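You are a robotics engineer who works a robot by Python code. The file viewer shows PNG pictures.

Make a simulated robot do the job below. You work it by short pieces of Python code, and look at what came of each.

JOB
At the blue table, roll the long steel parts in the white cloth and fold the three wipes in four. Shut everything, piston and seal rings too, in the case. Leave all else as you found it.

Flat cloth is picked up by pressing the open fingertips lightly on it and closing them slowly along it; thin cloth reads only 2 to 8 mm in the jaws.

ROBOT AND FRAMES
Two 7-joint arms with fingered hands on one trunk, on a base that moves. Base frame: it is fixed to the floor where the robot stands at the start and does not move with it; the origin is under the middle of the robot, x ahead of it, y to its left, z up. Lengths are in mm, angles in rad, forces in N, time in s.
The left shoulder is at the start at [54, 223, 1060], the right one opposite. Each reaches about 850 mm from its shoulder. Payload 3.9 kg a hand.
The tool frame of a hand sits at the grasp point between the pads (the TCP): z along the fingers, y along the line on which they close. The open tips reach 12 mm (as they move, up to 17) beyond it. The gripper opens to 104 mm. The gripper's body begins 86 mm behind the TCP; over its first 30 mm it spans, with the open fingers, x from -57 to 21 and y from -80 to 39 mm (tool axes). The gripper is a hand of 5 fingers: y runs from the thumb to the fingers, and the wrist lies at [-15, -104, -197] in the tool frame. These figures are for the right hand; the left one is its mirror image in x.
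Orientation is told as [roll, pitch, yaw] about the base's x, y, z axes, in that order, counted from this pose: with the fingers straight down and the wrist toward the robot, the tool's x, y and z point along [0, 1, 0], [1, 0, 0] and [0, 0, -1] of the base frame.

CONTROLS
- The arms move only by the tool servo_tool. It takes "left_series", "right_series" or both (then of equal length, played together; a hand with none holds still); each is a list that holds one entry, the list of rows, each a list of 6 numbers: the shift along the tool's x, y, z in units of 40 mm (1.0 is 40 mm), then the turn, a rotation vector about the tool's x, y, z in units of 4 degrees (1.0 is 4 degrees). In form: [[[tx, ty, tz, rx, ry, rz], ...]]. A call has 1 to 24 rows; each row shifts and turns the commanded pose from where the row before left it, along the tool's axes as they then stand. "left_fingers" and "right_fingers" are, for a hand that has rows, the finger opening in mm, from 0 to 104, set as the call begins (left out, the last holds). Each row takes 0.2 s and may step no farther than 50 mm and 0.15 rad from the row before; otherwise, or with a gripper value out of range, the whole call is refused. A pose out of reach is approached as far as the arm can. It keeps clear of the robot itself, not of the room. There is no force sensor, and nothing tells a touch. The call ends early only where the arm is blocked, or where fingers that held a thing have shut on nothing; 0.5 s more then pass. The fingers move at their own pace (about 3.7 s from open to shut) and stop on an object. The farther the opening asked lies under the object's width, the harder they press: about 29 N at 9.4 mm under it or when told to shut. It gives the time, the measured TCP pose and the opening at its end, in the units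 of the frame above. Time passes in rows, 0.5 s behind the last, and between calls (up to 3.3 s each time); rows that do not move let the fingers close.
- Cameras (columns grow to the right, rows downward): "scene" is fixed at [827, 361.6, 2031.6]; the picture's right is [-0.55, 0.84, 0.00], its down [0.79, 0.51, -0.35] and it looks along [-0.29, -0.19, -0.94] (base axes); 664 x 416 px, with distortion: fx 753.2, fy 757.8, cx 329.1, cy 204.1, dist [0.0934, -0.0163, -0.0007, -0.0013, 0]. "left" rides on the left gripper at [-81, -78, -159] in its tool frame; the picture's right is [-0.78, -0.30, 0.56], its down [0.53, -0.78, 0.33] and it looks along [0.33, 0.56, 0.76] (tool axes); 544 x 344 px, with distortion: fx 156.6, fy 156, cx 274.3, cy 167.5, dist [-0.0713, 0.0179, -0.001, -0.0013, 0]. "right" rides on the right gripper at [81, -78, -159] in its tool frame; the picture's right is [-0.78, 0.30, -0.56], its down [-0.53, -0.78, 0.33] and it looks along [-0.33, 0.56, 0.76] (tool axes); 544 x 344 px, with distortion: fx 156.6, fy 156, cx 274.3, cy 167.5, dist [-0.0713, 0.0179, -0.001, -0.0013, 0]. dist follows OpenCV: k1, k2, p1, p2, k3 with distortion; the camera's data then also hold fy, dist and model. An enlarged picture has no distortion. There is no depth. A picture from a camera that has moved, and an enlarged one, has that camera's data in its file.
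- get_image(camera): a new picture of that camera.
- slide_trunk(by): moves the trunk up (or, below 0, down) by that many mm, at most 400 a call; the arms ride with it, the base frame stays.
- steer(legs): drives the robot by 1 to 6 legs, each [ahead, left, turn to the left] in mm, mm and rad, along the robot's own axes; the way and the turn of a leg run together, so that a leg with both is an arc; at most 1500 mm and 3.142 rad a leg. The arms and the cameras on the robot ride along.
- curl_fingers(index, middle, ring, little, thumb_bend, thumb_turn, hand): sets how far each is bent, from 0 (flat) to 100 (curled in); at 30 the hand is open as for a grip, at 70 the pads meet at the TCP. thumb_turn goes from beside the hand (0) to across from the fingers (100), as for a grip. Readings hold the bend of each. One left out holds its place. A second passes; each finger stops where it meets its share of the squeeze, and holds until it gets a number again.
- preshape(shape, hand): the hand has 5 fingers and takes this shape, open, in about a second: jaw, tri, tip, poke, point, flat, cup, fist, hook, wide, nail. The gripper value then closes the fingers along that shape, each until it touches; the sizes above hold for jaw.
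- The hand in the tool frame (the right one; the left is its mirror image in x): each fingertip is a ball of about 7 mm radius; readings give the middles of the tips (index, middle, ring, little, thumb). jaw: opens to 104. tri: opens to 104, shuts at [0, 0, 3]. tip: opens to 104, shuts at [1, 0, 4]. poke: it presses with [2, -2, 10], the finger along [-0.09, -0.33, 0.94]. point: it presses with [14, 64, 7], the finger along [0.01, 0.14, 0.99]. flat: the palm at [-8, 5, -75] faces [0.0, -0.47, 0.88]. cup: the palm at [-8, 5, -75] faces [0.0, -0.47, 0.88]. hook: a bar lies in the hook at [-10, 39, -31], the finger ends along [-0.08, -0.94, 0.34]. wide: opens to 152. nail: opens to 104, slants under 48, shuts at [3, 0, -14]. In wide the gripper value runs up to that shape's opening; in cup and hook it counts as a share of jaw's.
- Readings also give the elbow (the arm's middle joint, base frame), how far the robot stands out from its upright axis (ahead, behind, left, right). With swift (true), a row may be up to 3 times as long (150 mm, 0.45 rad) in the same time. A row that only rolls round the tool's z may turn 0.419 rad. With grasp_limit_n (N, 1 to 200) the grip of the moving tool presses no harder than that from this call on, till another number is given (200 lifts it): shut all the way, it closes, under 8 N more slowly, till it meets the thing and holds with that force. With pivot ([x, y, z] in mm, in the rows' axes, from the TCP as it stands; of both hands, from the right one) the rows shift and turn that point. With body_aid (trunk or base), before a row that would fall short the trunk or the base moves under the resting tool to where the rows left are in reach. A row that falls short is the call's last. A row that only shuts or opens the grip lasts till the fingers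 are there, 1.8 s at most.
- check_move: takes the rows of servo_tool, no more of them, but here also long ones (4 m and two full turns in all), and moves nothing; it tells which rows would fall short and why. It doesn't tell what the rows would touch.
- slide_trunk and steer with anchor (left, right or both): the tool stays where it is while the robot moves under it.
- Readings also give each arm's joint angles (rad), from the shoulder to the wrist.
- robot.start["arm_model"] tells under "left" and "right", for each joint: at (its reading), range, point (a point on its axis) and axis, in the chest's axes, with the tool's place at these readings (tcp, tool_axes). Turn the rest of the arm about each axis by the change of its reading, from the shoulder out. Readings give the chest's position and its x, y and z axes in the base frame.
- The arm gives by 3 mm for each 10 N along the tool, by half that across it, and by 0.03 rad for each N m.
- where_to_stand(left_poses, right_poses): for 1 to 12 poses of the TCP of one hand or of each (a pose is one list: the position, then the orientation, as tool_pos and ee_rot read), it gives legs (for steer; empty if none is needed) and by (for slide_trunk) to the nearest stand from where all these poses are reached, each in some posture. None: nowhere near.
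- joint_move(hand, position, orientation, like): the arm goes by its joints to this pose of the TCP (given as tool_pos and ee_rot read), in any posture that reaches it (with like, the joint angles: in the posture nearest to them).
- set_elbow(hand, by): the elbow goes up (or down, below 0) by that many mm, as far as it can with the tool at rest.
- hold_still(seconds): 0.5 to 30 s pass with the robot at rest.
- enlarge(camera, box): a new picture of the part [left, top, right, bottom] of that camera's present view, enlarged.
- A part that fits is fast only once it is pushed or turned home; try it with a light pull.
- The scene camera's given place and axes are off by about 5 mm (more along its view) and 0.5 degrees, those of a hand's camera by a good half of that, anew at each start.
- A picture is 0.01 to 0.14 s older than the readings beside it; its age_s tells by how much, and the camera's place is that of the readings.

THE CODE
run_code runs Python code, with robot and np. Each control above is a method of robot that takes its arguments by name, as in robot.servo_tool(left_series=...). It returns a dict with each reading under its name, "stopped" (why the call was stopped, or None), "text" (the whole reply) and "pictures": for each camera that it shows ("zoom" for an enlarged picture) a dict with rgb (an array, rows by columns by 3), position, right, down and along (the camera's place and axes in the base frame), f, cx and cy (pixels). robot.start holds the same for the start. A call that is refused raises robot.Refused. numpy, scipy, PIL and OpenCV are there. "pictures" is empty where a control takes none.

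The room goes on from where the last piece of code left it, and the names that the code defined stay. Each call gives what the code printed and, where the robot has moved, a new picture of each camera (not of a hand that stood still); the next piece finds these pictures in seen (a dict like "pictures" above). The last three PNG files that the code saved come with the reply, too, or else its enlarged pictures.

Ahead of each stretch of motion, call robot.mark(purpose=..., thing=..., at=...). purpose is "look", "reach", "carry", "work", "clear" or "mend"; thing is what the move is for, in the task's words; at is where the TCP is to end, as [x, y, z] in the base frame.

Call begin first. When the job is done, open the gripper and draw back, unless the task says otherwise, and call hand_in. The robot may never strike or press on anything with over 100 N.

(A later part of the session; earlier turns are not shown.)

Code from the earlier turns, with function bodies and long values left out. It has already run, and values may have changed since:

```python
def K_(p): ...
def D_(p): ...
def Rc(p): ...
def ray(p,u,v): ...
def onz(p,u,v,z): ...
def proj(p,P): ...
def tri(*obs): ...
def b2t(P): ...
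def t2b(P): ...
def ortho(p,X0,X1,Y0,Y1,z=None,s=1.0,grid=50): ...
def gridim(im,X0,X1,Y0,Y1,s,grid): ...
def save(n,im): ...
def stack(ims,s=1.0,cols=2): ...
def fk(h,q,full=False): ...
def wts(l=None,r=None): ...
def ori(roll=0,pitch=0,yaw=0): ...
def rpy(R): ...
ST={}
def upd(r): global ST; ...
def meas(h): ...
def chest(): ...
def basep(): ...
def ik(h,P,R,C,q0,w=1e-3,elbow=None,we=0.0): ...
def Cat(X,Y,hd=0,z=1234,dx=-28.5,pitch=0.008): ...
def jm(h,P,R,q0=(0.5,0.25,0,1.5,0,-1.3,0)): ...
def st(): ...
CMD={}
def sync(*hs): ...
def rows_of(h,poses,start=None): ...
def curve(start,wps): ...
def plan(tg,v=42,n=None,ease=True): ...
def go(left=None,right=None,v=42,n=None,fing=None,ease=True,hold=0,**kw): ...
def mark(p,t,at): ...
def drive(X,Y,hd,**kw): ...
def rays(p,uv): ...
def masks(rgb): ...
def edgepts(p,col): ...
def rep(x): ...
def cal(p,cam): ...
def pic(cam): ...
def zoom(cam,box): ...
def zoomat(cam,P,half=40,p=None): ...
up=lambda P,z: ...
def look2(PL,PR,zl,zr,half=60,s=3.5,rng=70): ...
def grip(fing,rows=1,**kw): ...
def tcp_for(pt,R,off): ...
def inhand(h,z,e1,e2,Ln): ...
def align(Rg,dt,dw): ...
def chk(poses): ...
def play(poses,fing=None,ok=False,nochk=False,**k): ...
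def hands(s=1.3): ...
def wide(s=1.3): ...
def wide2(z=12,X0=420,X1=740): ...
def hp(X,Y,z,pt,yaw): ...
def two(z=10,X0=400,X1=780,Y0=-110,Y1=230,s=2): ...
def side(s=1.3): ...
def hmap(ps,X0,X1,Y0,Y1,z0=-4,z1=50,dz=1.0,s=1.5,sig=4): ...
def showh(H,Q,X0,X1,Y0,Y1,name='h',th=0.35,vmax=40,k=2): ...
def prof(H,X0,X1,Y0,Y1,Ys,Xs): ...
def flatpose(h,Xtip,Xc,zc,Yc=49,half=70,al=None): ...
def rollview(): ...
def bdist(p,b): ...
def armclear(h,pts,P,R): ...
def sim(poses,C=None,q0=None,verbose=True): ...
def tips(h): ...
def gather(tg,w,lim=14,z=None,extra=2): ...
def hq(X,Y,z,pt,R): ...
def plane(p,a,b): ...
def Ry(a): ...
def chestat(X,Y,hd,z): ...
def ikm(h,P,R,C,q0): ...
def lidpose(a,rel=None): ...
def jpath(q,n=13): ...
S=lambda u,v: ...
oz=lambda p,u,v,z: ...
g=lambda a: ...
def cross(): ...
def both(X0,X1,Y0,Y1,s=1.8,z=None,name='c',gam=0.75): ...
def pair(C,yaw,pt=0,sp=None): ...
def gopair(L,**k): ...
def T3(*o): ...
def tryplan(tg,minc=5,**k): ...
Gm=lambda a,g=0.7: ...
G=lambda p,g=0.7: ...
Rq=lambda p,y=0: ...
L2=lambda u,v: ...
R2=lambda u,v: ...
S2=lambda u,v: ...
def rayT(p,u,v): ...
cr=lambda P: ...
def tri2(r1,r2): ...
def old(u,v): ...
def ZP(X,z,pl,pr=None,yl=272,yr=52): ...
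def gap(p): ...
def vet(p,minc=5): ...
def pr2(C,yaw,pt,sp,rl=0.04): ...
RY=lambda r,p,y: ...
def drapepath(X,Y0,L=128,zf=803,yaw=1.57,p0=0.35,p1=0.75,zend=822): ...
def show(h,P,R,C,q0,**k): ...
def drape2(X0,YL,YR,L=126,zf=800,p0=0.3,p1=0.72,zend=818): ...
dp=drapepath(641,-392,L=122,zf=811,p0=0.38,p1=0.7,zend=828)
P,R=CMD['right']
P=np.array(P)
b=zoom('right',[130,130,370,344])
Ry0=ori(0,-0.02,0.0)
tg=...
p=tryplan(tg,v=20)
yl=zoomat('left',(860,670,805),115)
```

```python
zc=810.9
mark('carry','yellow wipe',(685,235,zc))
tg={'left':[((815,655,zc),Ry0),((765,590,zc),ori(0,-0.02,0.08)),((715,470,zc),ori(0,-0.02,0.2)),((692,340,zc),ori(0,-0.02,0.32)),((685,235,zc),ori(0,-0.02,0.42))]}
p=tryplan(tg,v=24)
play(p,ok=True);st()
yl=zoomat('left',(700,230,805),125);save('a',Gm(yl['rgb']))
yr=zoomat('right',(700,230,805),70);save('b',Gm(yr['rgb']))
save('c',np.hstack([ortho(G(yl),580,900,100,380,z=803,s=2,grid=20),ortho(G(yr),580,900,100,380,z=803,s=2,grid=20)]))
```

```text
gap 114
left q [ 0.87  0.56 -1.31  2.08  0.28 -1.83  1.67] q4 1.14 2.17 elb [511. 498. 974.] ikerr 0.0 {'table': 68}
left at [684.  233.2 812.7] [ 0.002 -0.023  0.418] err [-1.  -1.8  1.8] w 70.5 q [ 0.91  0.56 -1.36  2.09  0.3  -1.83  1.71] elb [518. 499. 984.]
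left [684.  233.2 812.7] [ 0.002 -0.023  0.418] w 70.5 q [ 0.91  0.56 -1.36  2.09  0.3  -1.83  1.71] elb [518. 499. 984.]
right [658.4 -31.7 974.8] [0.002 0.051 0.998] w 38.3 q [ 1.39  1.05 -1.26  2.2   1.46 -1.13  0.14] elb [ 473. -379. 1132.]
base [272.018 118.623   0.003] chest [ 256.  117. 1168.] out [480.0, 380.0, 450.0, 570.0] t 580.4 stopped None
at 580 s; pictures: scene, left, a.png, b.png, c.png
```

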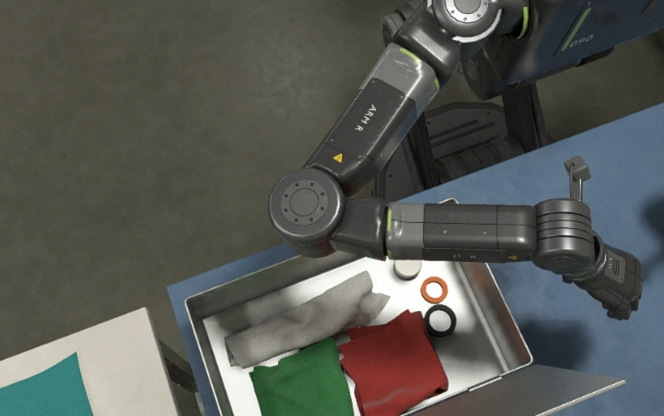

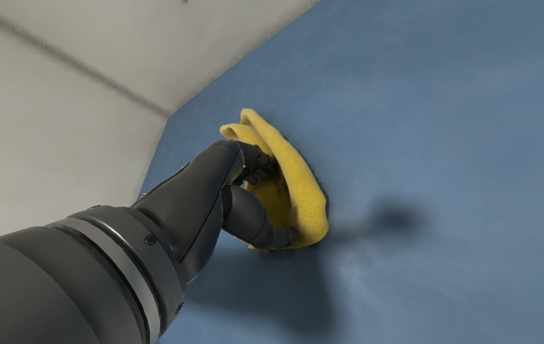

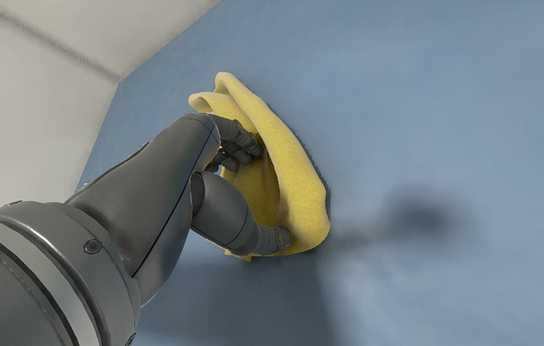

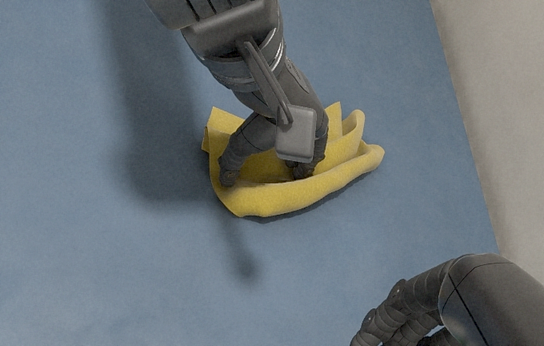

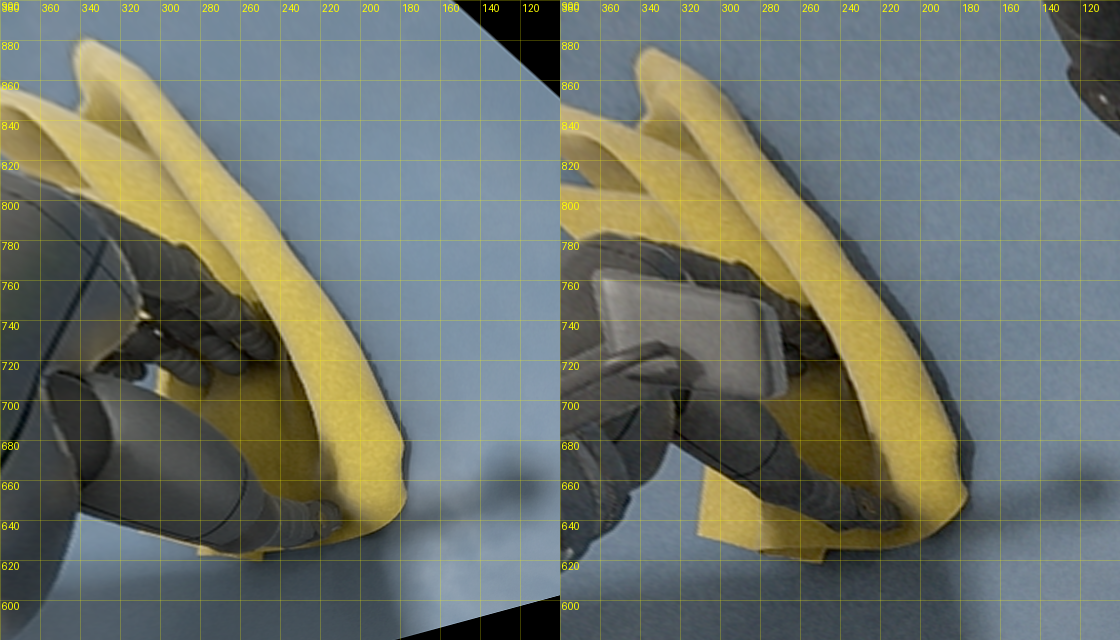

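```python
RA=ori(0,-0.005,-0.12)
mark('reach','yellow wipe',(663,295,810))
tg={'left':[((684,240,845),ori(0,-0.02,0.38)),((672,272,862),ori(0,-0.01,0.12)),((663,295,848),RA)]}
p=tryplan(tg,v=16)
play(p,fing={'left':32},ok=True);st()
yl=zoomat('left',(700,260,805),125);save('a',Gm(yl['rgb']))
yr=zoomat('right',(700,250,805),60);save('b',Gm(yr['rgb']))
save('c',np.hstack([ortho(G(yl),600,760,160,340,z=800,s=3.5,grid=20),ortho(G(yr),600,760,160,340,z=800,s=3.5,grid=20)]))
```

```text
gap 111
left q [ 0.96  1.   -1.31  2.31  0.51 -1.31  1.22] q4 2.11 2.31 elb [ 450.  605. 1054.] ikerr 0.0 {}
left at [662.4 294.4 848.6] [ 0.004 -0.004 -0.123] err [-0.6 -0.6  0.6] w 31.1 q [ 0.96  0.99 -1.31  2.32  0.51 -1.34  1.22] elb [ 453.  606. 1050.]
left [662.4 294.4 848.6] [ 0.004 -0.004 -0.123] w 31.1 q [ 0.96  0.99 -1.31  2.32  0.51 -1.34  1.22] elb [ 453.  606. 1050.]
right [658.5 -31.1 974.9] [0.002 0.051 0.998] w 38.3 q [ 1.39  1.05 -1.26  2.2   1.47 -1.13  0.14] elb [ 473. -379. 1132.]
base [272.018 118.623   0.003] chest [ 257.  118. 1167.] out [460.0, 380.0, 560.0, 570.0] t 583.6 stopped None
at 584 s; pictures: scene, left, a.png, b.png, c.png
```

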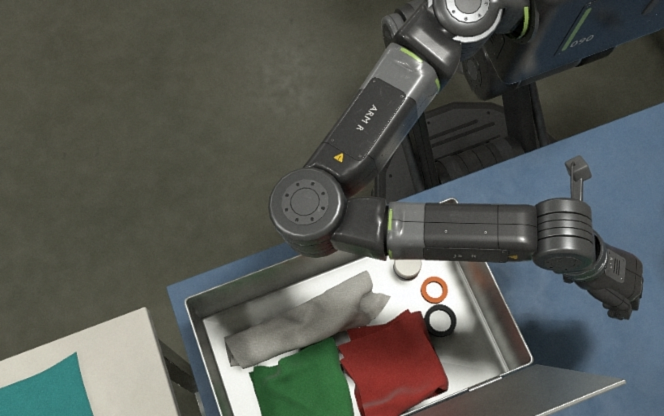

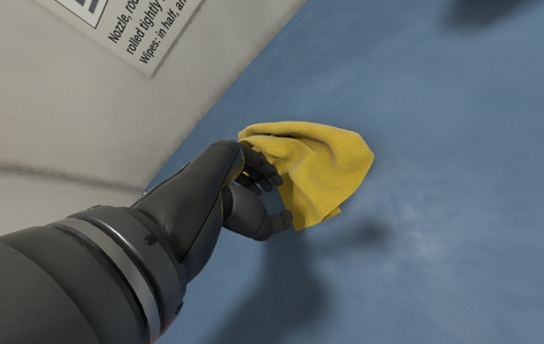

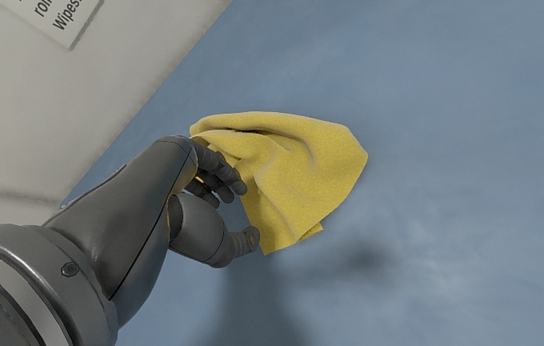

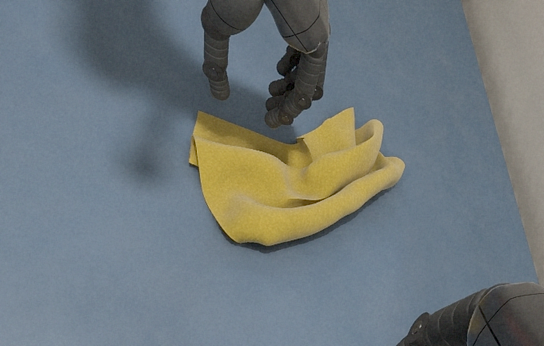

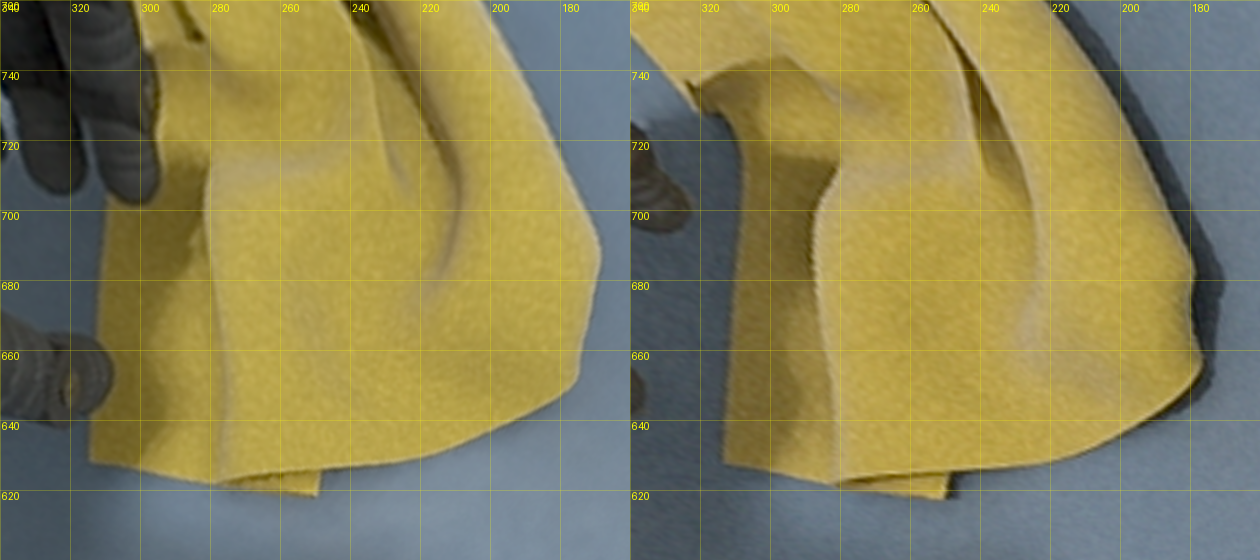

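```python
PA=np.array([660.5,297,809.8])
play(tryplan({'left':[(PA,RA)]},v=13))
grip({'left':0},rows=2,grasp_limit_n=14,ok=True);st()
a=zoomat('left',PA,45);b=zoomat('right',PA,22)
save('b',Gm(np.array(stack([a['rgb'],b['rgb']],1.2,2))))
```

```text
gap 217
left q [ 0.87  0.99 -1.35  2.25  0.4  -1.24  1.24] q4 2.25 2.3 elb [ 442.  603. 1038.] ikerr 0.0 {'table': 67}
left at [660.  296.4 812.6] [ 0.002 -0.005 -0.121] err [-0.5 -0.6  2.8] w 31.3 q [ 0.87  0.98 -1.34  2.26  0.4  -1.26  1.23] elb [ 444.  604. 1036.]
left at [659.2 295.4 812.9] [ 0.002 -0.005 -0.121] err [-1.3 -1.6  3.1] w 0.0 q [ 0.87  0.98 -1.34  2.26  0.4  -1.26  1.24] elb [ 444.  604. 1036.]
left [659.2 295.4 812.9] [ 0.002 -0.005 -0.121] w 0.0 q [ 0.87  0.98 -1.34  2.26  0.4  -1.26  1.24] elb [ 444.  604. 1036.]
right [657.8 -31.5 975.1] [0.002 0.049 0.997] w 38.3 q [ 1.39  1.05 -1.26  2.2   1.47 -1.13  0.14] elb [ 473. -379. 1132.]
base [272.018 118.623   0.003] chest [ 256.  118. 1167.] out [460.0, 380.0, 550.0, 570.0] t 586.9 stopped None
at 587 s; pictures: scene, left, b.png
```

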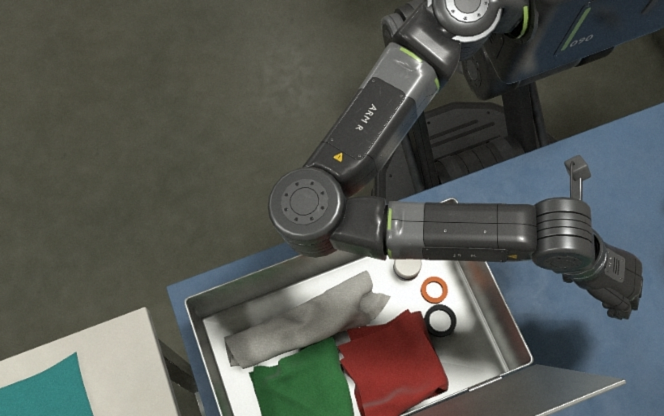

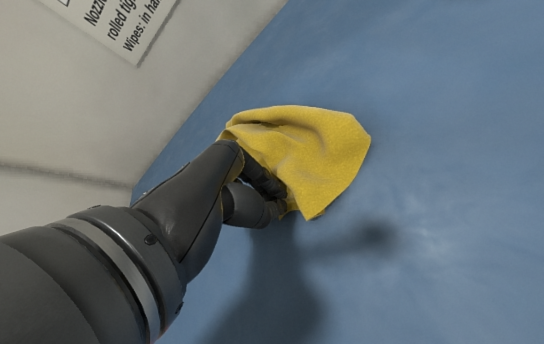

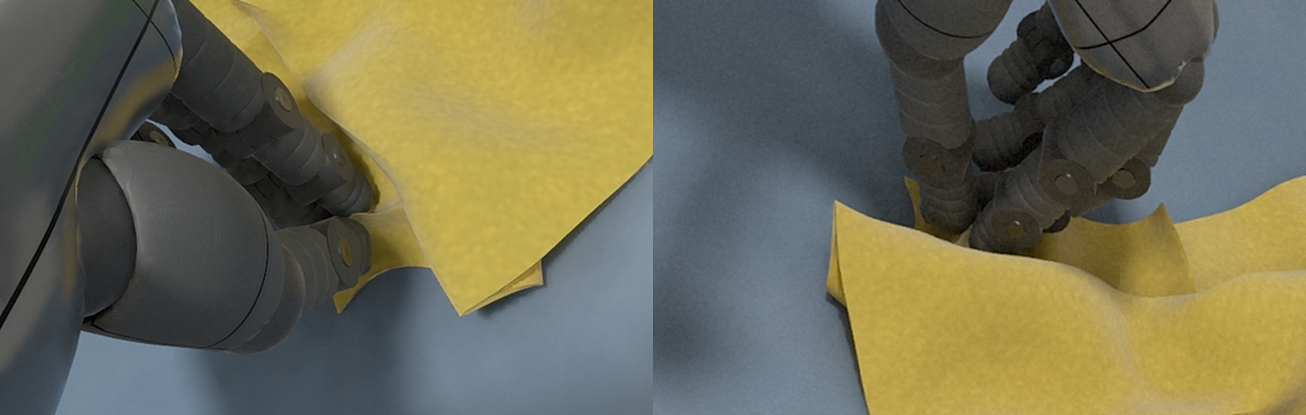

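```python
mark('work','yellow wipe',(625,480,890))
tg={'left':[((655,315,850),RA),((640,390,885),RA),((625,480,890),RA)],'right':[((655,-10,965),ori(0,0.03,0.95)),((645,40,945),ori(0,0.02,0.85)),((635,110,920),ori(0,0,0.75))]}
p=tryplan(tg,v=20)
play(p,fing={'right':32},ok=True);st()
zl=zoom('left',[215,0,544,344]);zr=zoom('right',[60,0,330,240])
save('b',Gm(np.array(stack([zl['rgb'],zr['rgb']],1.4,2))))
save('c',np.hstack([ortho(G(zl),540,900,160,520,z=801,s=1.7,grid=20),ortho(G(zr),540,900,160,520,z=801,s=1.7,grid=20)]))
```

```text
gap 218
left q [ 0.94  1.69 -1.26  2.3   0.9  -0.73  0.81] q4 2.28 2.39 elb [ 283.  666. 1184.] ikerr 0.0 {}
right q [ 1.27  0.59 -1.4   2.25  0.84 -1.31  0.89] q4 2.2 2.28 elb [ 564. -272. 1073.] ikerr 0.0 {}
left at [625.2 479.6 890.2] [ 0.002 -0.003 -0.121] err [ 0.2 -0.4  0.2] w 0.0 q [ 0.93  1.68 -1.24  2.32  0.9  -0.76  0.82] elb [ 285.  669. 1182.]
right at [633.9 109.5 920. ] [ 0.002 -0.002  0.751] err [-1.1 -0.5  0. ] w 31.6 q [ 1.29  0.61 -1.41  2.26  0.84 -1.3   0.9 ] elb [ 563. -275. 1078.]
left [625.2 479.6 890.2] [ 0.002 -0.003 -0.121] w 0.0 q [ 0.93  1.68 -1.24  2.32  0.9  -0.76  0.82] elb [ 285.  669. 1182.]
right [633.9 109.5 920. ] [ 0.002 -0.002  0.751] w 31.6 q [ 1.29  0.61 -1.41  2.26  0.84 -1.3   0.9 ] elb [ 563. -275. 1078.]
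base [272.018 118.623   0.003] chest [ 256.  120. 1166.] out [430.0, 380.0, 620.0, 460.0] t 590.4 stopped None
at 590 s; pictures: scene, right, left, b.png, c.png
```

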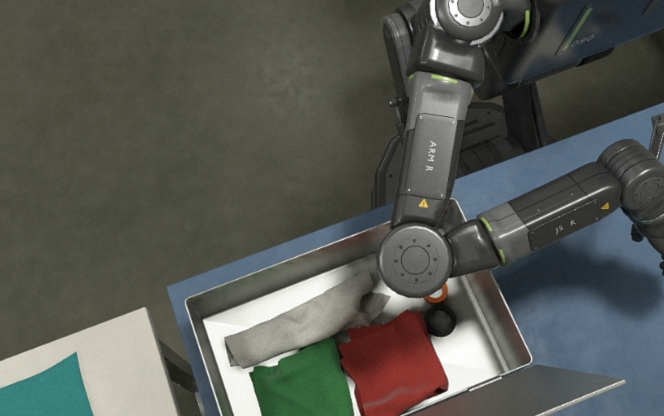

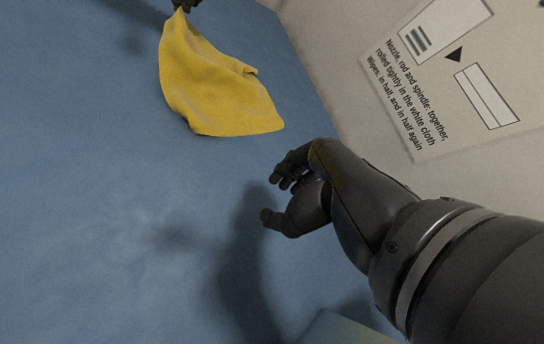

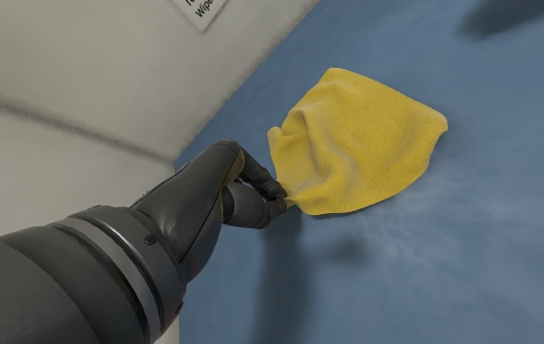

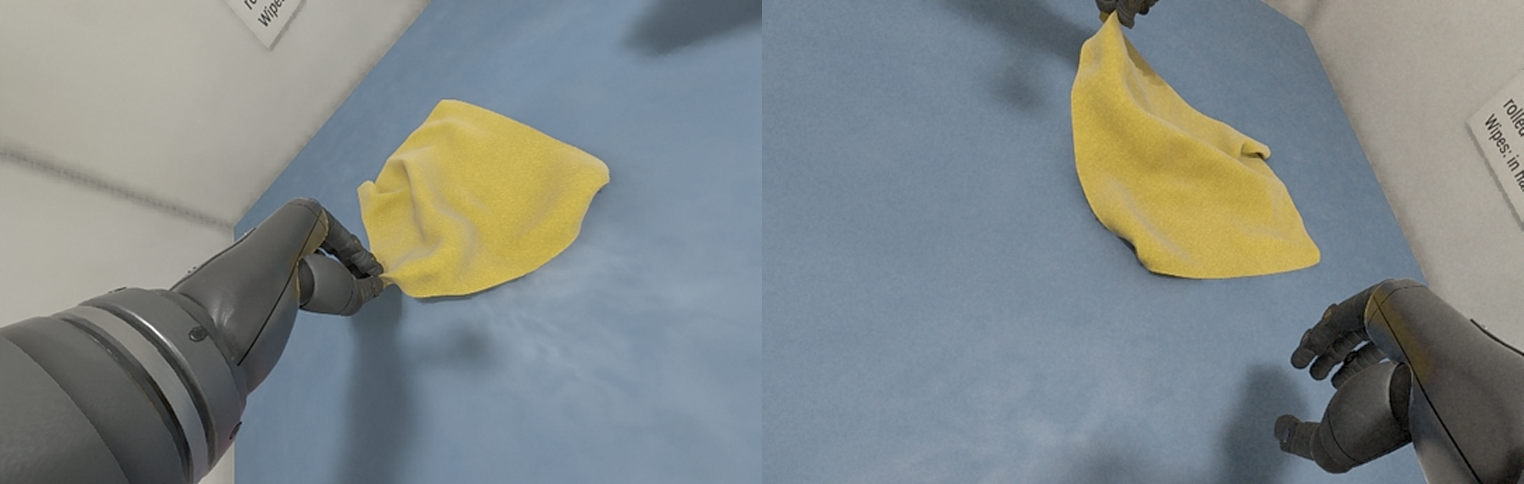

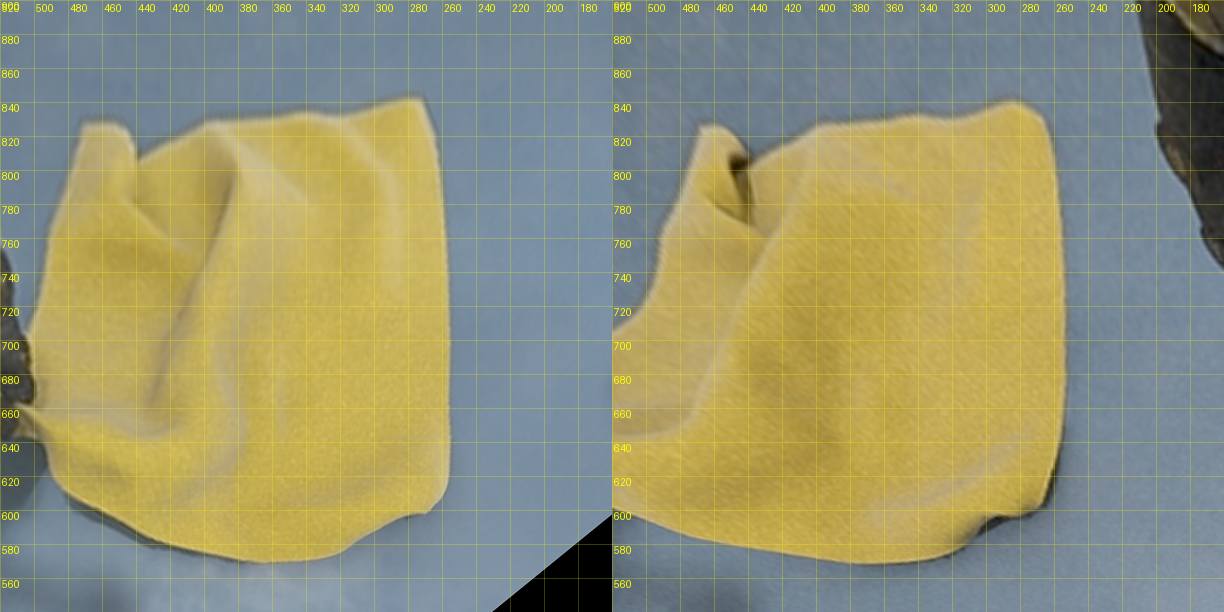

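```python
mark('work','yellow wipe',(603,560,865))
tg={'left':[((612,520,878),RA),((600,562,865),RA)],'right':[((632,150,910),ori(0,0,0.72)),((628,190,900),ori(0,0,0.7))]}
p=tryplan(tg,v=14)
play(p,ok=True);st()
zl=zoom('left',[215,0,544,344]);zr=zoom('right',[60,0,330,240])
save('b',Gm(np.array(stack([zl['rgb'],zr['rgb']],1.4,2))))
save('c',np.hstack([ortho(G(zl),520,880,240,600,z=801,s=1.7,grid=20),ortho(G(zr),520,880,240,600,z=801,s=1.7,grid=20)]))
```

```text
gap 255
left q [ 0.83  1.85 -1.32  2.15  1.09 -0.42  0.52] q4 2.15 2.3 elb [ 248.  661. 1219.] ikerr 0.0 {}
right q [ 1.26  0.31 -1.47  2.11  0.71 -1.4   1.06] q4 2.11 2.24 elb [ 595. -187. 1056.] ikerr 0.0 {'caseL': 43, 'lid0': 68}
left at [600.9 562.1 865.5] [ 0.002 -0.003 -0.121] err [0.9 0.1 0.5] w 0.0 q [ 0.86  1.84 -1.34  2.15  1.09 -0.44  0.52] elb [ 247.  662. 1216.]
right at [626.6 189.7 899.7] [-0.003 -0.002  0.697] err [-1.4 -0.3 -0.3] w 31.6 q [ 1.26  0.32 -1.48  2.12  0.7  -1.41  1.07] elb [ 594. -188. 1057.]
left [600.9 562.1 865.5] [ 0.002 -0.003 -0.121] w 0.0 q [ 0.86  1.84 -1.34  2.15  1.09 -0.44  0.52] elb [ 247.  662. 1216.]
right [626.6 189.7 899.7] [-0.003 -0.002  0.697] w 31.6 q [ 1.26  0.32 -1.48  2.12  0.7  -1.41  1.07] elb [ 594. -188. 1057.]
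base [272.018 118.623   0.003] chest [ 256.  121. 1166.] out [420.0, 380.0, 610.0, 370.0] t 592.5 stopped None
at 592 s; pictures: scene, right, left, b.png, c.png
```

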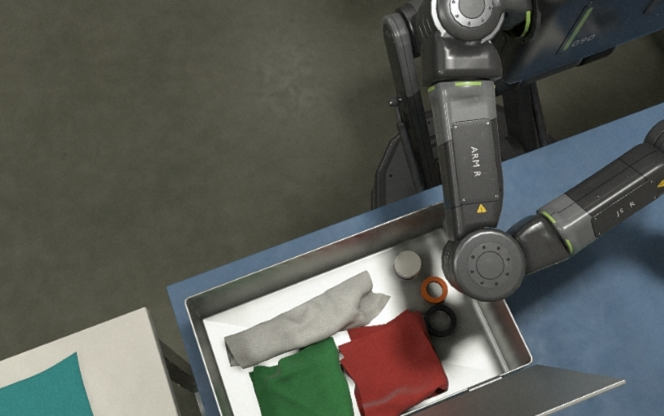

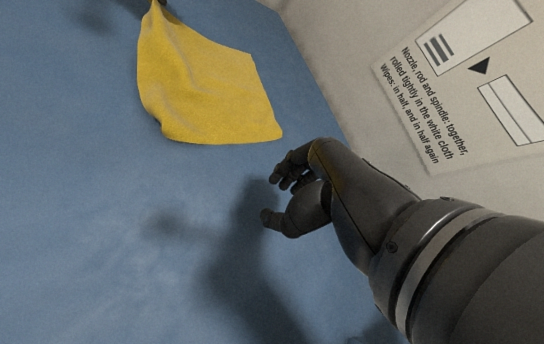

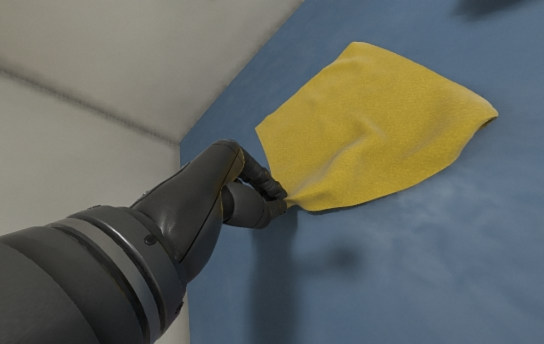

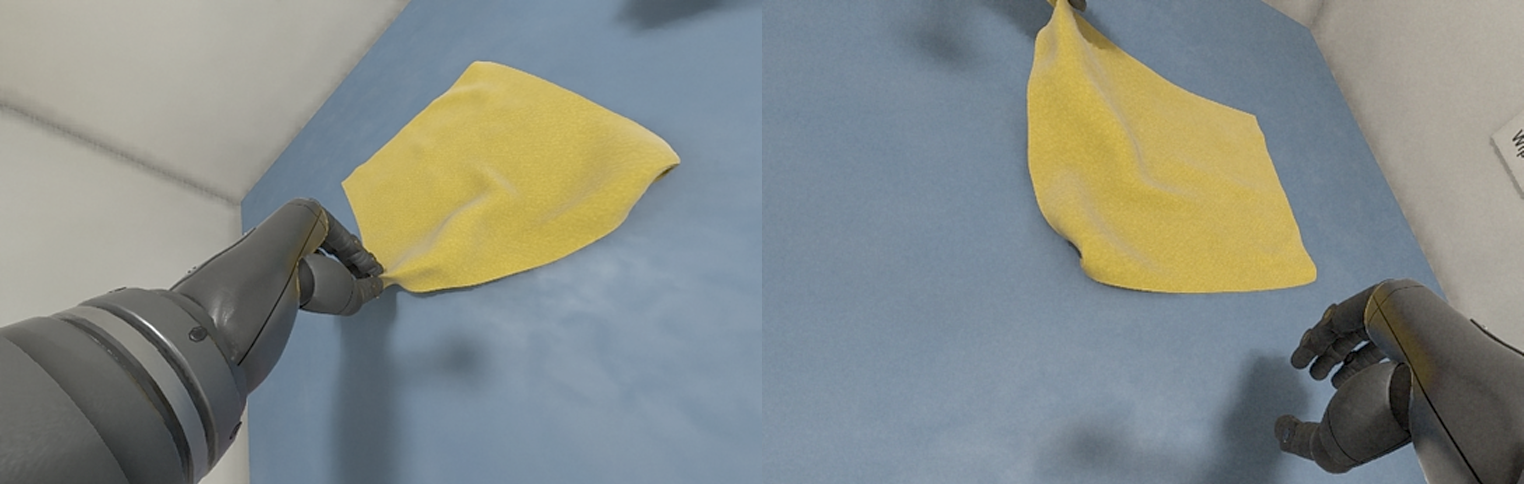

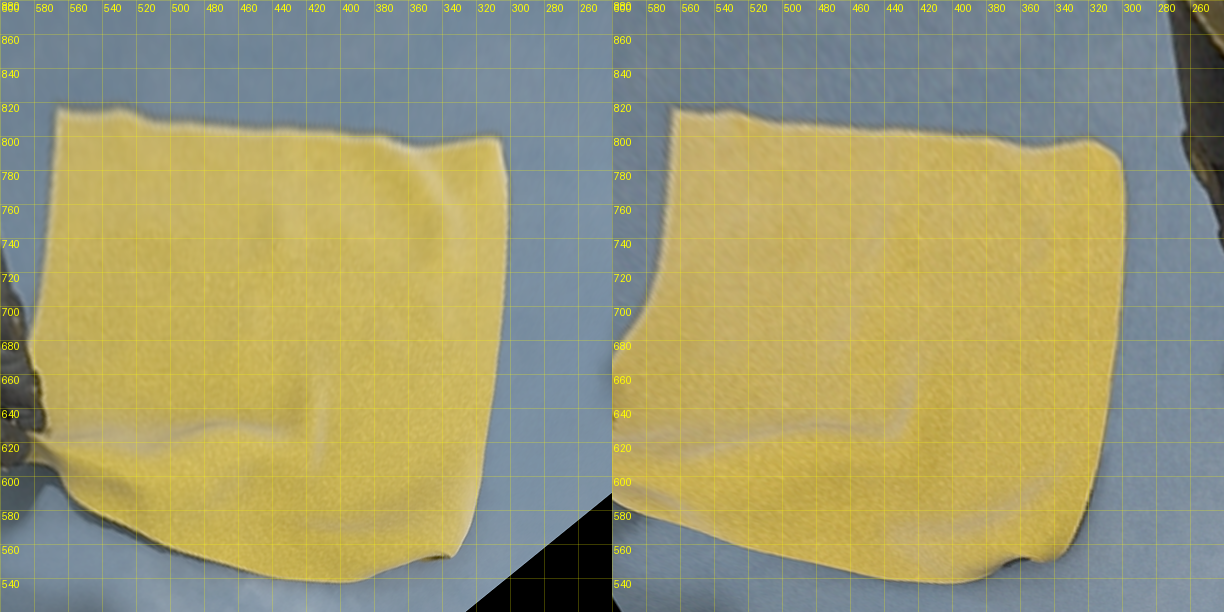

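```python
a=zoomat('right',(560,345,805),30);b=zoomat('left',(560,345,805),30);c=zoomat('right',(790,315,805),25);d=zoomat('left',(790,315,805),25)
save('b',Gm(np.array(stack([a['rgb'],b['rgb'],c['rgb'],d['rgb']],1.2,2))))
```

```text
at 592 s; pictures: b.png
```

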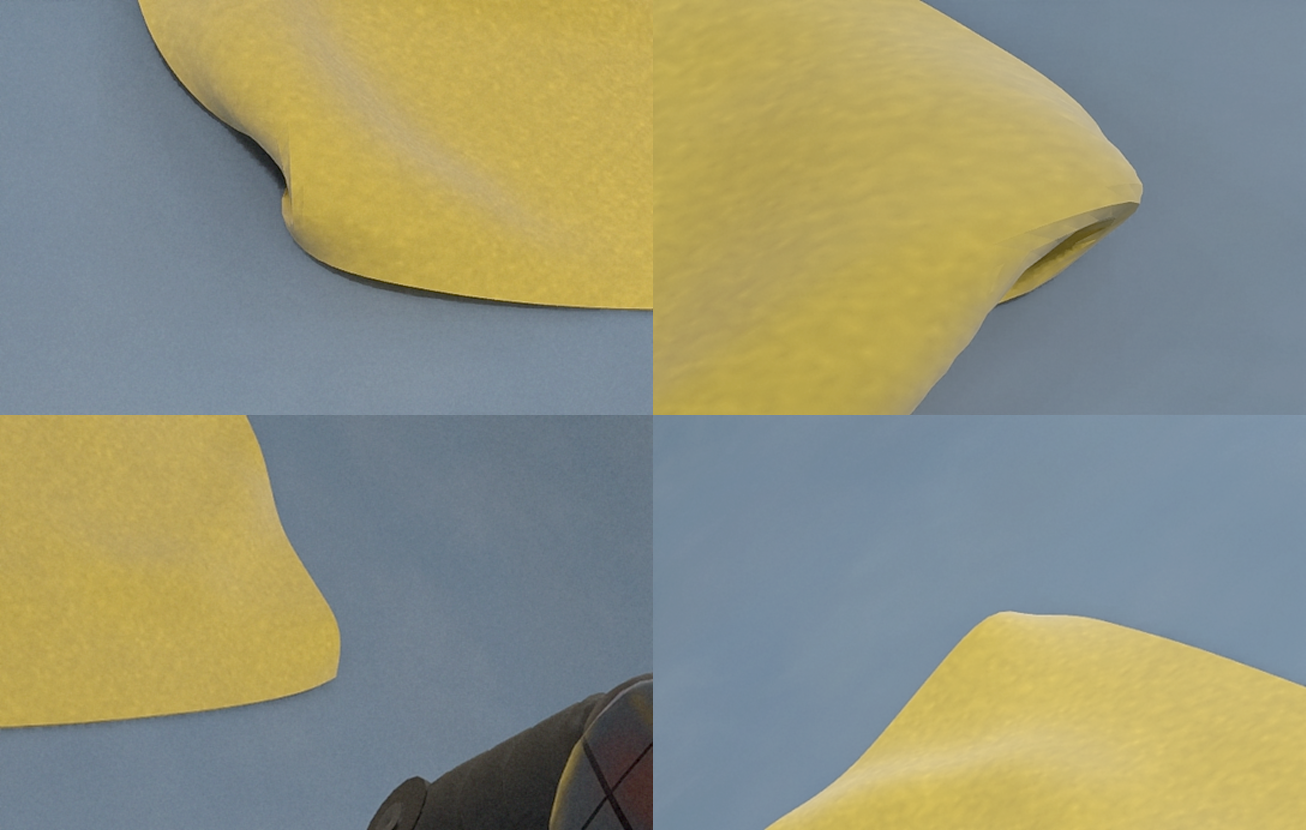

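```python
C=chest();qR=np.array(ST['right_joint angles'],float);qL=np.array(ST['left_joint angles'],float)
for yw in (-0.06,0.1,0.25):
    q=show('right',(657,330,811),ori(0,0,yw),C,qR)
    q=show('right',(657,330,811),ori(0,0,yw),C,qR,elbow=np.array([600,-50,1090]),we=0.03)
show('left',(676,535,811),ori(0,0,-0.12),C,qL)
print(robot.check_move(right_series=[rows_of('right',[((645,280,870),ori(0,0,0.2)),((657,330,811),ori(0,0,0.0))])])['text'])
```

```text
right [657 330 811] [ 1.08 -0.32 -1.59  1.33  0.4  -1.67  1.67] e 0.0 elb [ 558.   18. 1011.] d 521 {}
   right [657 330 811] [ 1.32 -0.35 -1.82  1.33  0.71 -1.54  1.88] e 0.0 elb [ 582.   27. 1074.] d 521 {}
   right [657 330 811] [ 1.1  -0.27 -1.59  1.4   0.41 -1.59  1.55] e 0.0 elb [ 565.    2. 1011.] d 509 {}
   right [657 330 811] [ 1.34 -0.3  -1.83  1.4   0.69 -1.45  1.76] e 0.0 elb [ 590.   11. 1076.] d 509 {}
   right [657 330 811] [ 1.11 -0.22 -1.6   1.44  0.43 -1.5   1.43] e 0.0 elb [ 571.  -13. 1011.] d 499 {}
   right [657 330 811] [ 1.35 -0.25 -1.83  1.44  0.67 -1.36  1.65] e 0.0 elb [ 596.   -3. 1078.] d 499 {}
   left [676 535 811] [ 0.87  1.52 -1.33  1.94  0.93 -0.54  0.64] e 0.0 elb [ 324.  668. 1144.] d 389 {}
every row is in reach
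right fingertips at the last pose, as now bent (base frame): [[121.0, 749.0, 807.0], [135.0, 739.0, 807.0], [149.0, 730.0, 811.0], [162.0, 723.0, 823.0], [98.0, 707.0, 808.0]]
at 592 s; pictures: scene
```

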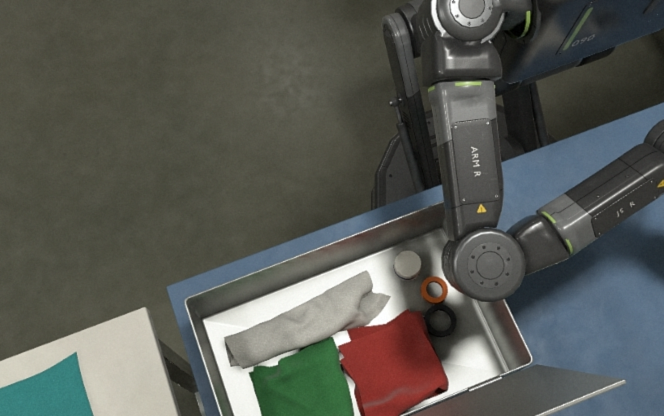

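```python
mark('work','yellow wipe',(570,550,812))
p=tryplan({'left':[((585,556,835),ori(0,-0.1,-0.12)),((578,552,814),ori(0,-0.03,-0.12))]},v=13)
play(p,ok=True)
Rx=ori(0,-0.02,-0.12)
ps=[(np.array([578-3.2*i,552+0.4*i,812.6]),Rx) for i in range(1,7)]
play({'left':ps},fing={'left':36},ok=True);st()
mark('reach','yellow wipe',(675,535,850))
tg={'left':[((563,553,850),Rx),((620,548,868),ori(0.02,0,-0.12)),((675,538,860),ori(0.02,0,-0.12))],'right':[((635,230,892),ori(0,0,0.5)),((648,290,875),ori(0,0,0.18)),((657,325,860),ori(0,0,-0.03))]}
p=tryplan(tg,v=26)
play(p,fing={'left':52,'right':52},ok=True);st()
both(500,860,250,610,s=1.7)
```

```text
gap 256
left q [ 1.04  1.8  -1.7   2.15  0.64 -0.34  0.85] q4 2.15 2.17 elb [ 246.  665. 1193.] ikerr 0.0 {}
left at [579.  551.8 814.3] [-0.002 -0.03  -0.123] err [ 1.  -0.2  0.3] w 0.0 q [ 0.99  1.8  -1.65  2.16  0.62 -0.34  0.87] elb [ 249.  664. 1197.]
left at [559.8 554.1 813.5] [ 0.    -0.021 -0.123] err [ 1.  -0.3  0.9] w 36.5 q [ 1.    1.85 -1.69  2.18  0.58 -0.32  0.9 ] elb [ 236.  662. 1204.]
left [559.8 554.1 813.5] [ 0.    -0.021 -0.123] w 36.5 q [ 1.    1.85 -1.69  2.18  0.58 -0.32  0.9 ] elb [ 236.  662. 1204.]
right [626.4 189.8 899.8] [-0.003 -0.002  0.699] w 31.6 q [ 1.26  0.32 -1.48  2.12  0.7  -1.41  1.07] elb [ 594. -188. 1057.]
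base [272.018 118.623   0.003] chest [ 256.  121. 1166.] out [420.0, 380.0, 610.0, 370.0] t 595.5 stopped None
gap 20
left q [ 0.9   1.58 -1.23  2.02  1.05 -0.65  0.56] q4 2.02 2.23 elb [ 309.  669. 1161.] ikerr 0.0 {}
right q [ 1.16 -0.3  -1.52  1.43  0.46 -1.76  1.62] q4 1.43 2.08 elb [ 572.   12. 1031.] ikerr 0.0 {'caseL': 27, 'lid0': 60, 'lid1': 65}
left at [676.4 537.8 860.7] [ 0.021  0.002 -0.121] err [ 1.4 -0.2  0.7] w 50.2 q [ 0.84  1.58 -1.17  2.02  1.04 -0.66  0.56] elb [ 311.  669. 1162.]
right at [656.8 324.7 859.5] [-0.002 -0.007 -0.034] err [-0.2 -0.3 -0.5] w 49.7 q [ 1.19 -0.29 -1.56  1.45  0.5  -1.74  1.67] elb [ 577.   10. 1041.]
left [676.4 537.8 860.7] [ 0.021  0.002 -0.121] w 50.2 q [ 0.84  1.58 -1.17  2.02  1.04 -0.66  0.56] elb [ 311.  669. 1162.]
right [656.8 324.7 859.5] [-0.002 -0.007 -0.034] w 49.7 q [ 1.19 -0.29 -1.56  1.45  0.5  -1.74  1.67] elb [ 577.   10. 1041.]
base [272.018 118.623   0.003] chest [ 256.  122. 1168.] out [470.0, 380.0, 620.0, 290.0] t 598.3 stopped None
at 598 s; pictures: scene, right, left, c.png
```

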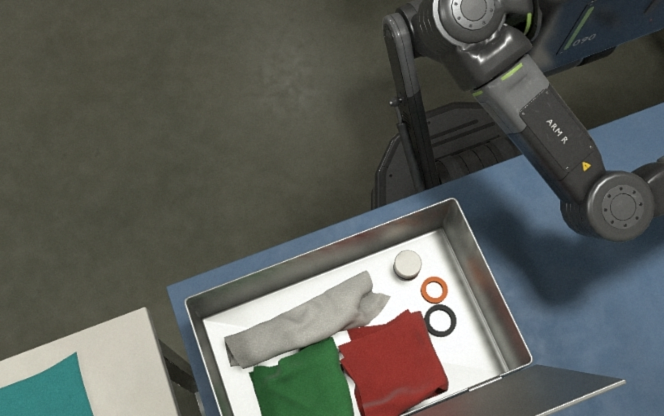

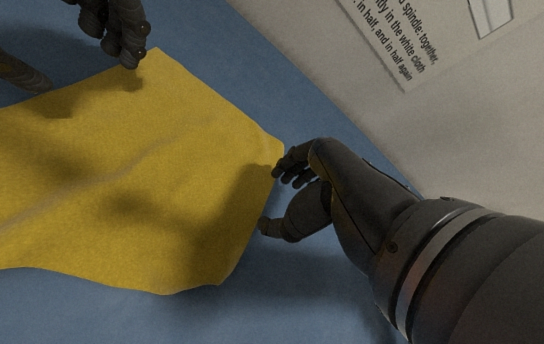

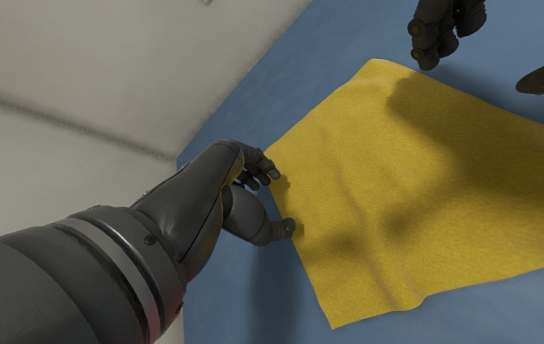

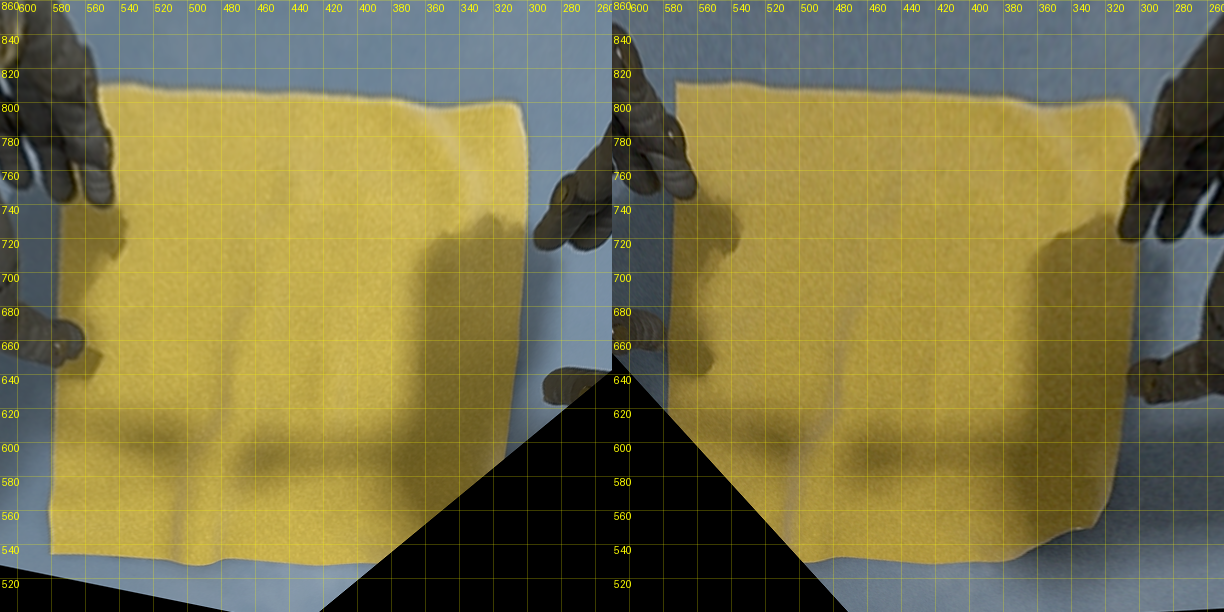

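```python
RlP=ori(0.02,-0.01,-0.09);RrP=ori(0,-0.01,-0.01)
PL=np.array([672.5,543.5,809.8]);PR=np.array([662,336.5,809.8])
mark('reach','yellow wipe',PR)
tg={'right':[(PR+[0,0,22],RrP),(PR,RrP)],'left':[(PL+[0,0,22],RlP),(PL,RlP)]}
p=tryplan(tg,v=12)
play(p,fing={'right':47,'left':47})
grip({'right':0,'left':0},rows=2,grasp_limit_n=14,ok=True);st()
both(500,860,250,610,s=1.7);cross()
```

```text
gap 13
right q [ 1.13 -0.32 -1.63  1.31  0.45 -1.61  1.66] q4 1.31 1.41 elb [ 564.   20. 1023.] ikerr 0.0 {'table': 67}
left q [ 0.77  1.53 -1.24  1.96  0.84 -0.54  0.73] q4 1.96 2.01 elb [ 320.  669. 1146.] ikerr 0.0 {'table': 67}
right at [662.  337.2 812.4] [ 0.002 -0.016 -0.017] err [0.  0.7 2.6] w 47.2 q [ 1.14 -0.32 -1.64  1.32  0.45 -1.62  1.68] elb [ 566.   19. 1024.]
left at [673.8 542.7 812.2] [ 0.016 -0.009 -0.097] err [ 1.3 -0.8  2.4] w 47.5 q [ 0.77  1.53 -1.23  1.96  0.86 -0.55  0.7 ] elb [ 321.  668. 1147.]
right at [661.  337.2 812.8] [ 0.002 -0.016 -0.015] err [-1.   0.7  3. ] w 0.0 q [ 1.14 -0.32 -1.64  1.32  0.45 -1.62  1.68] elb [ 566.   19. 1024.]
left at [673.5 542.6 813.4] [ 0.016 -0.011 -0.097] err [ 1.  -0.9  3.6] w 0.0 q [ 0.77  1.53 -1.23  1.96  0.87 -0.55  0.7 ] elb [ 320.  668. 1147.]
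left [673.5 542.6 813.4] [ 0.016 -0.011 -0.097] w 0.0 q [ 0.77  1.53 -1.23  1.96  0.87 -0.55  0.7 ] elb [ 320.  668. 1147.]
right [661.  337.2 812.8] [ 0.002 -0.016 -0.015] w 0.0 q [ 1.14 -0.32 -1.64  1.32  0.45 -1.62  1.68] elb [ 566.   19. 1024.]
base [272.018 118.623   0.003] chest [ 255.  121. 1167.] out [440.0, 380.0, 620.0, 290.0] t 602.8 stopped None
at 603 s; pictures: scene, right, left, c.png, b.png
```

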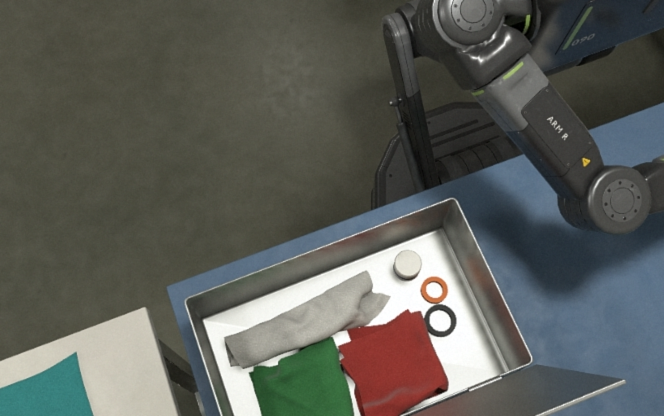

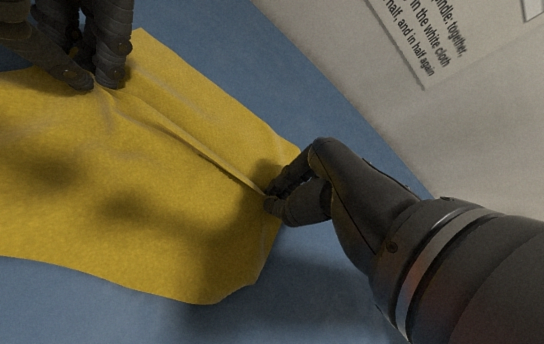

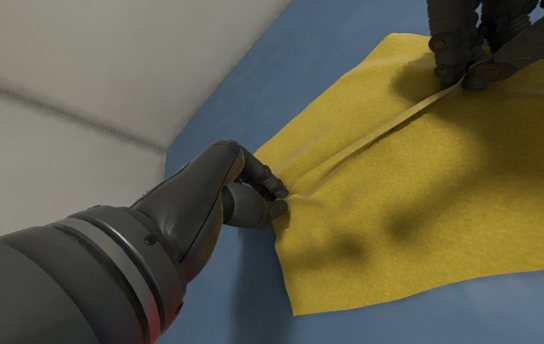

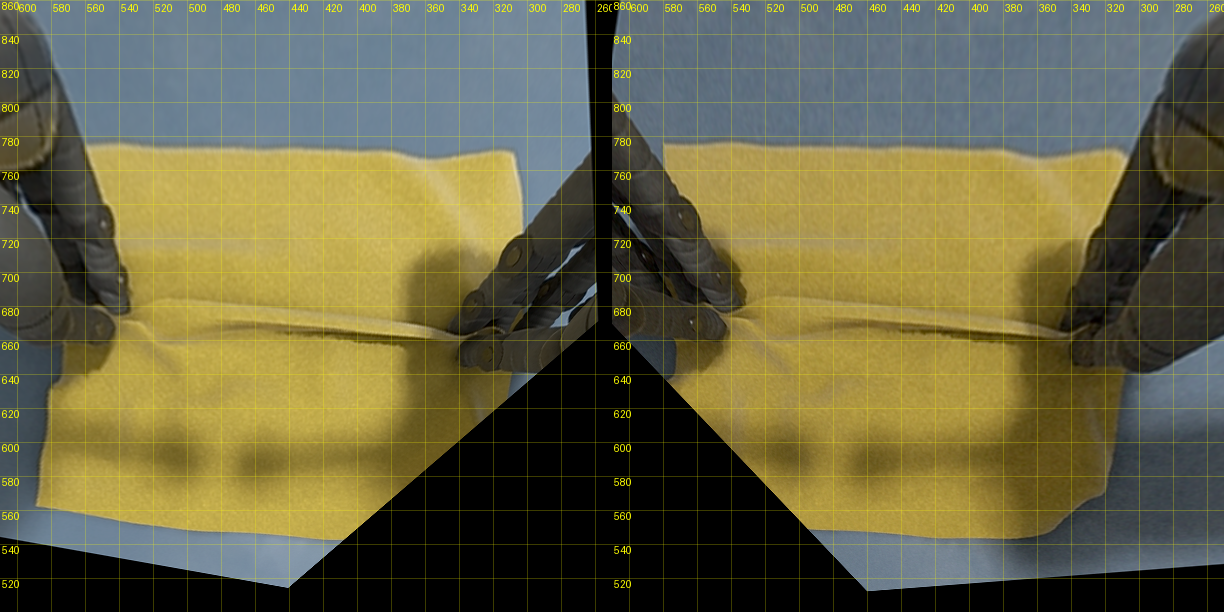

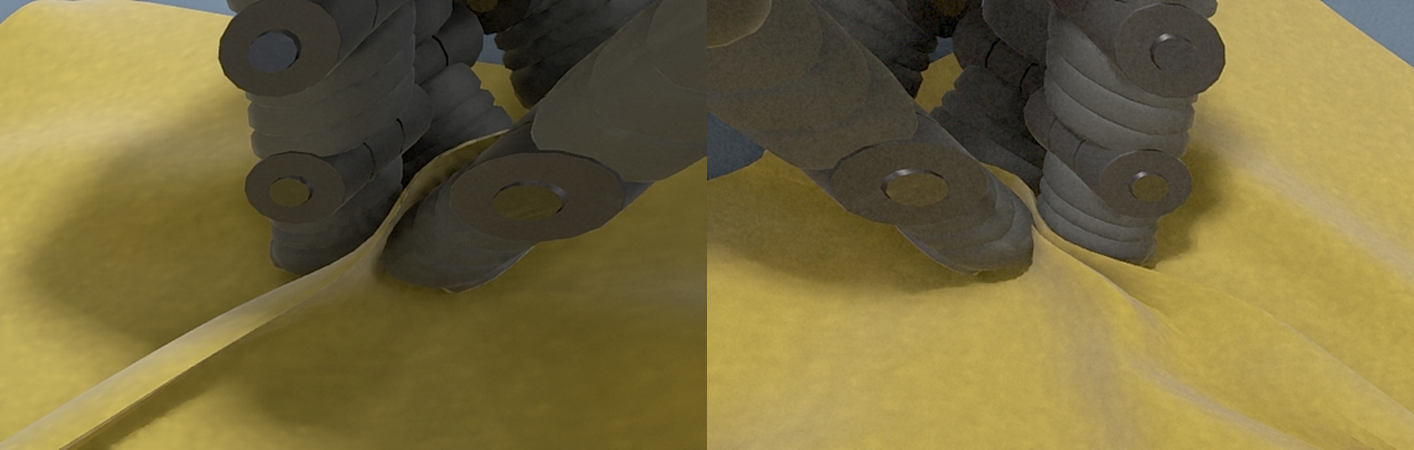

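```python
mark('work','yellow wipe',(655,300,980))
tg={'right':[((664,336,880),RrP),((662,325,950),ori(0,0.06,0.02)),((655,295,985),ori(0,0.12,0.04))],'left':[((675,544,880),RlP),((671,534,950),ori(0.02,0.06,-0.06)),((658,506,985),ori(0.02,0.12,-0.03))]}
p=tryplan(tg,v=20)
play(p);st()
l=zoom('left',[230,0,544,344]);r=zoom('right',[0,0,314,344])
save('b',Gm(np.array(stack([l['rgb'],r['rgb']],1.5,2))))
```

```text
gap 13
right q [ 1.37 -0.23 -1.27  1.57  0.76 -1.93  1.49] q4 1.33 1.57 elb [ 601.   -9. 1096.] ikerr 0.0 {}
left q [ 1.05  1.56 -0.91  2.15  1.32 -1.23  0.59] q4 1.97 2.15 elb [ 317.  670. 1165.] ikerr 0.0 {}
right at [654.5 295.6 984.6] [0.004 0.119 0.038] err [-0.5  0.6 -0.4] w 0.0 q [ 1.68 -0.18 -1.54  1.59  1.11 -1.66  1.7 ] elb [ 614.  -27. 1187.]
left at [660.  506.1 985.2] [ 0.023  0.122 -0.03 ] err [2.  0.1 0.2] w 0.0 q [ 1.04  1.55 -0.89  2.15  1.31 -1.24  0.6 ] elb [ 321.  669. 1166.]
left [660.  506.1 985.2] [ 0.023  0.122 -0.03 ] w 0.0 q [ 1.04  1.55 -0.89  2.15  1.31 -1.24  0.6 ] elb [ 321.  669. 1166.]
right [654.5 295.6 984.6] [0.004 0.119 0.038] w 0.0 q [ 1.68 -0.18 -1.54  1.59  1.11 -1.66  1.7 ] elb [ 614.  -27. 1187.]
base [272.018 118.623   0.003] chest [ 257.  121. 1168.] out [440.0, 380.0, 620.0, 280.0] t 605.5 stopped None
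at 606 s; pictures: scene, right, left, b.png
```

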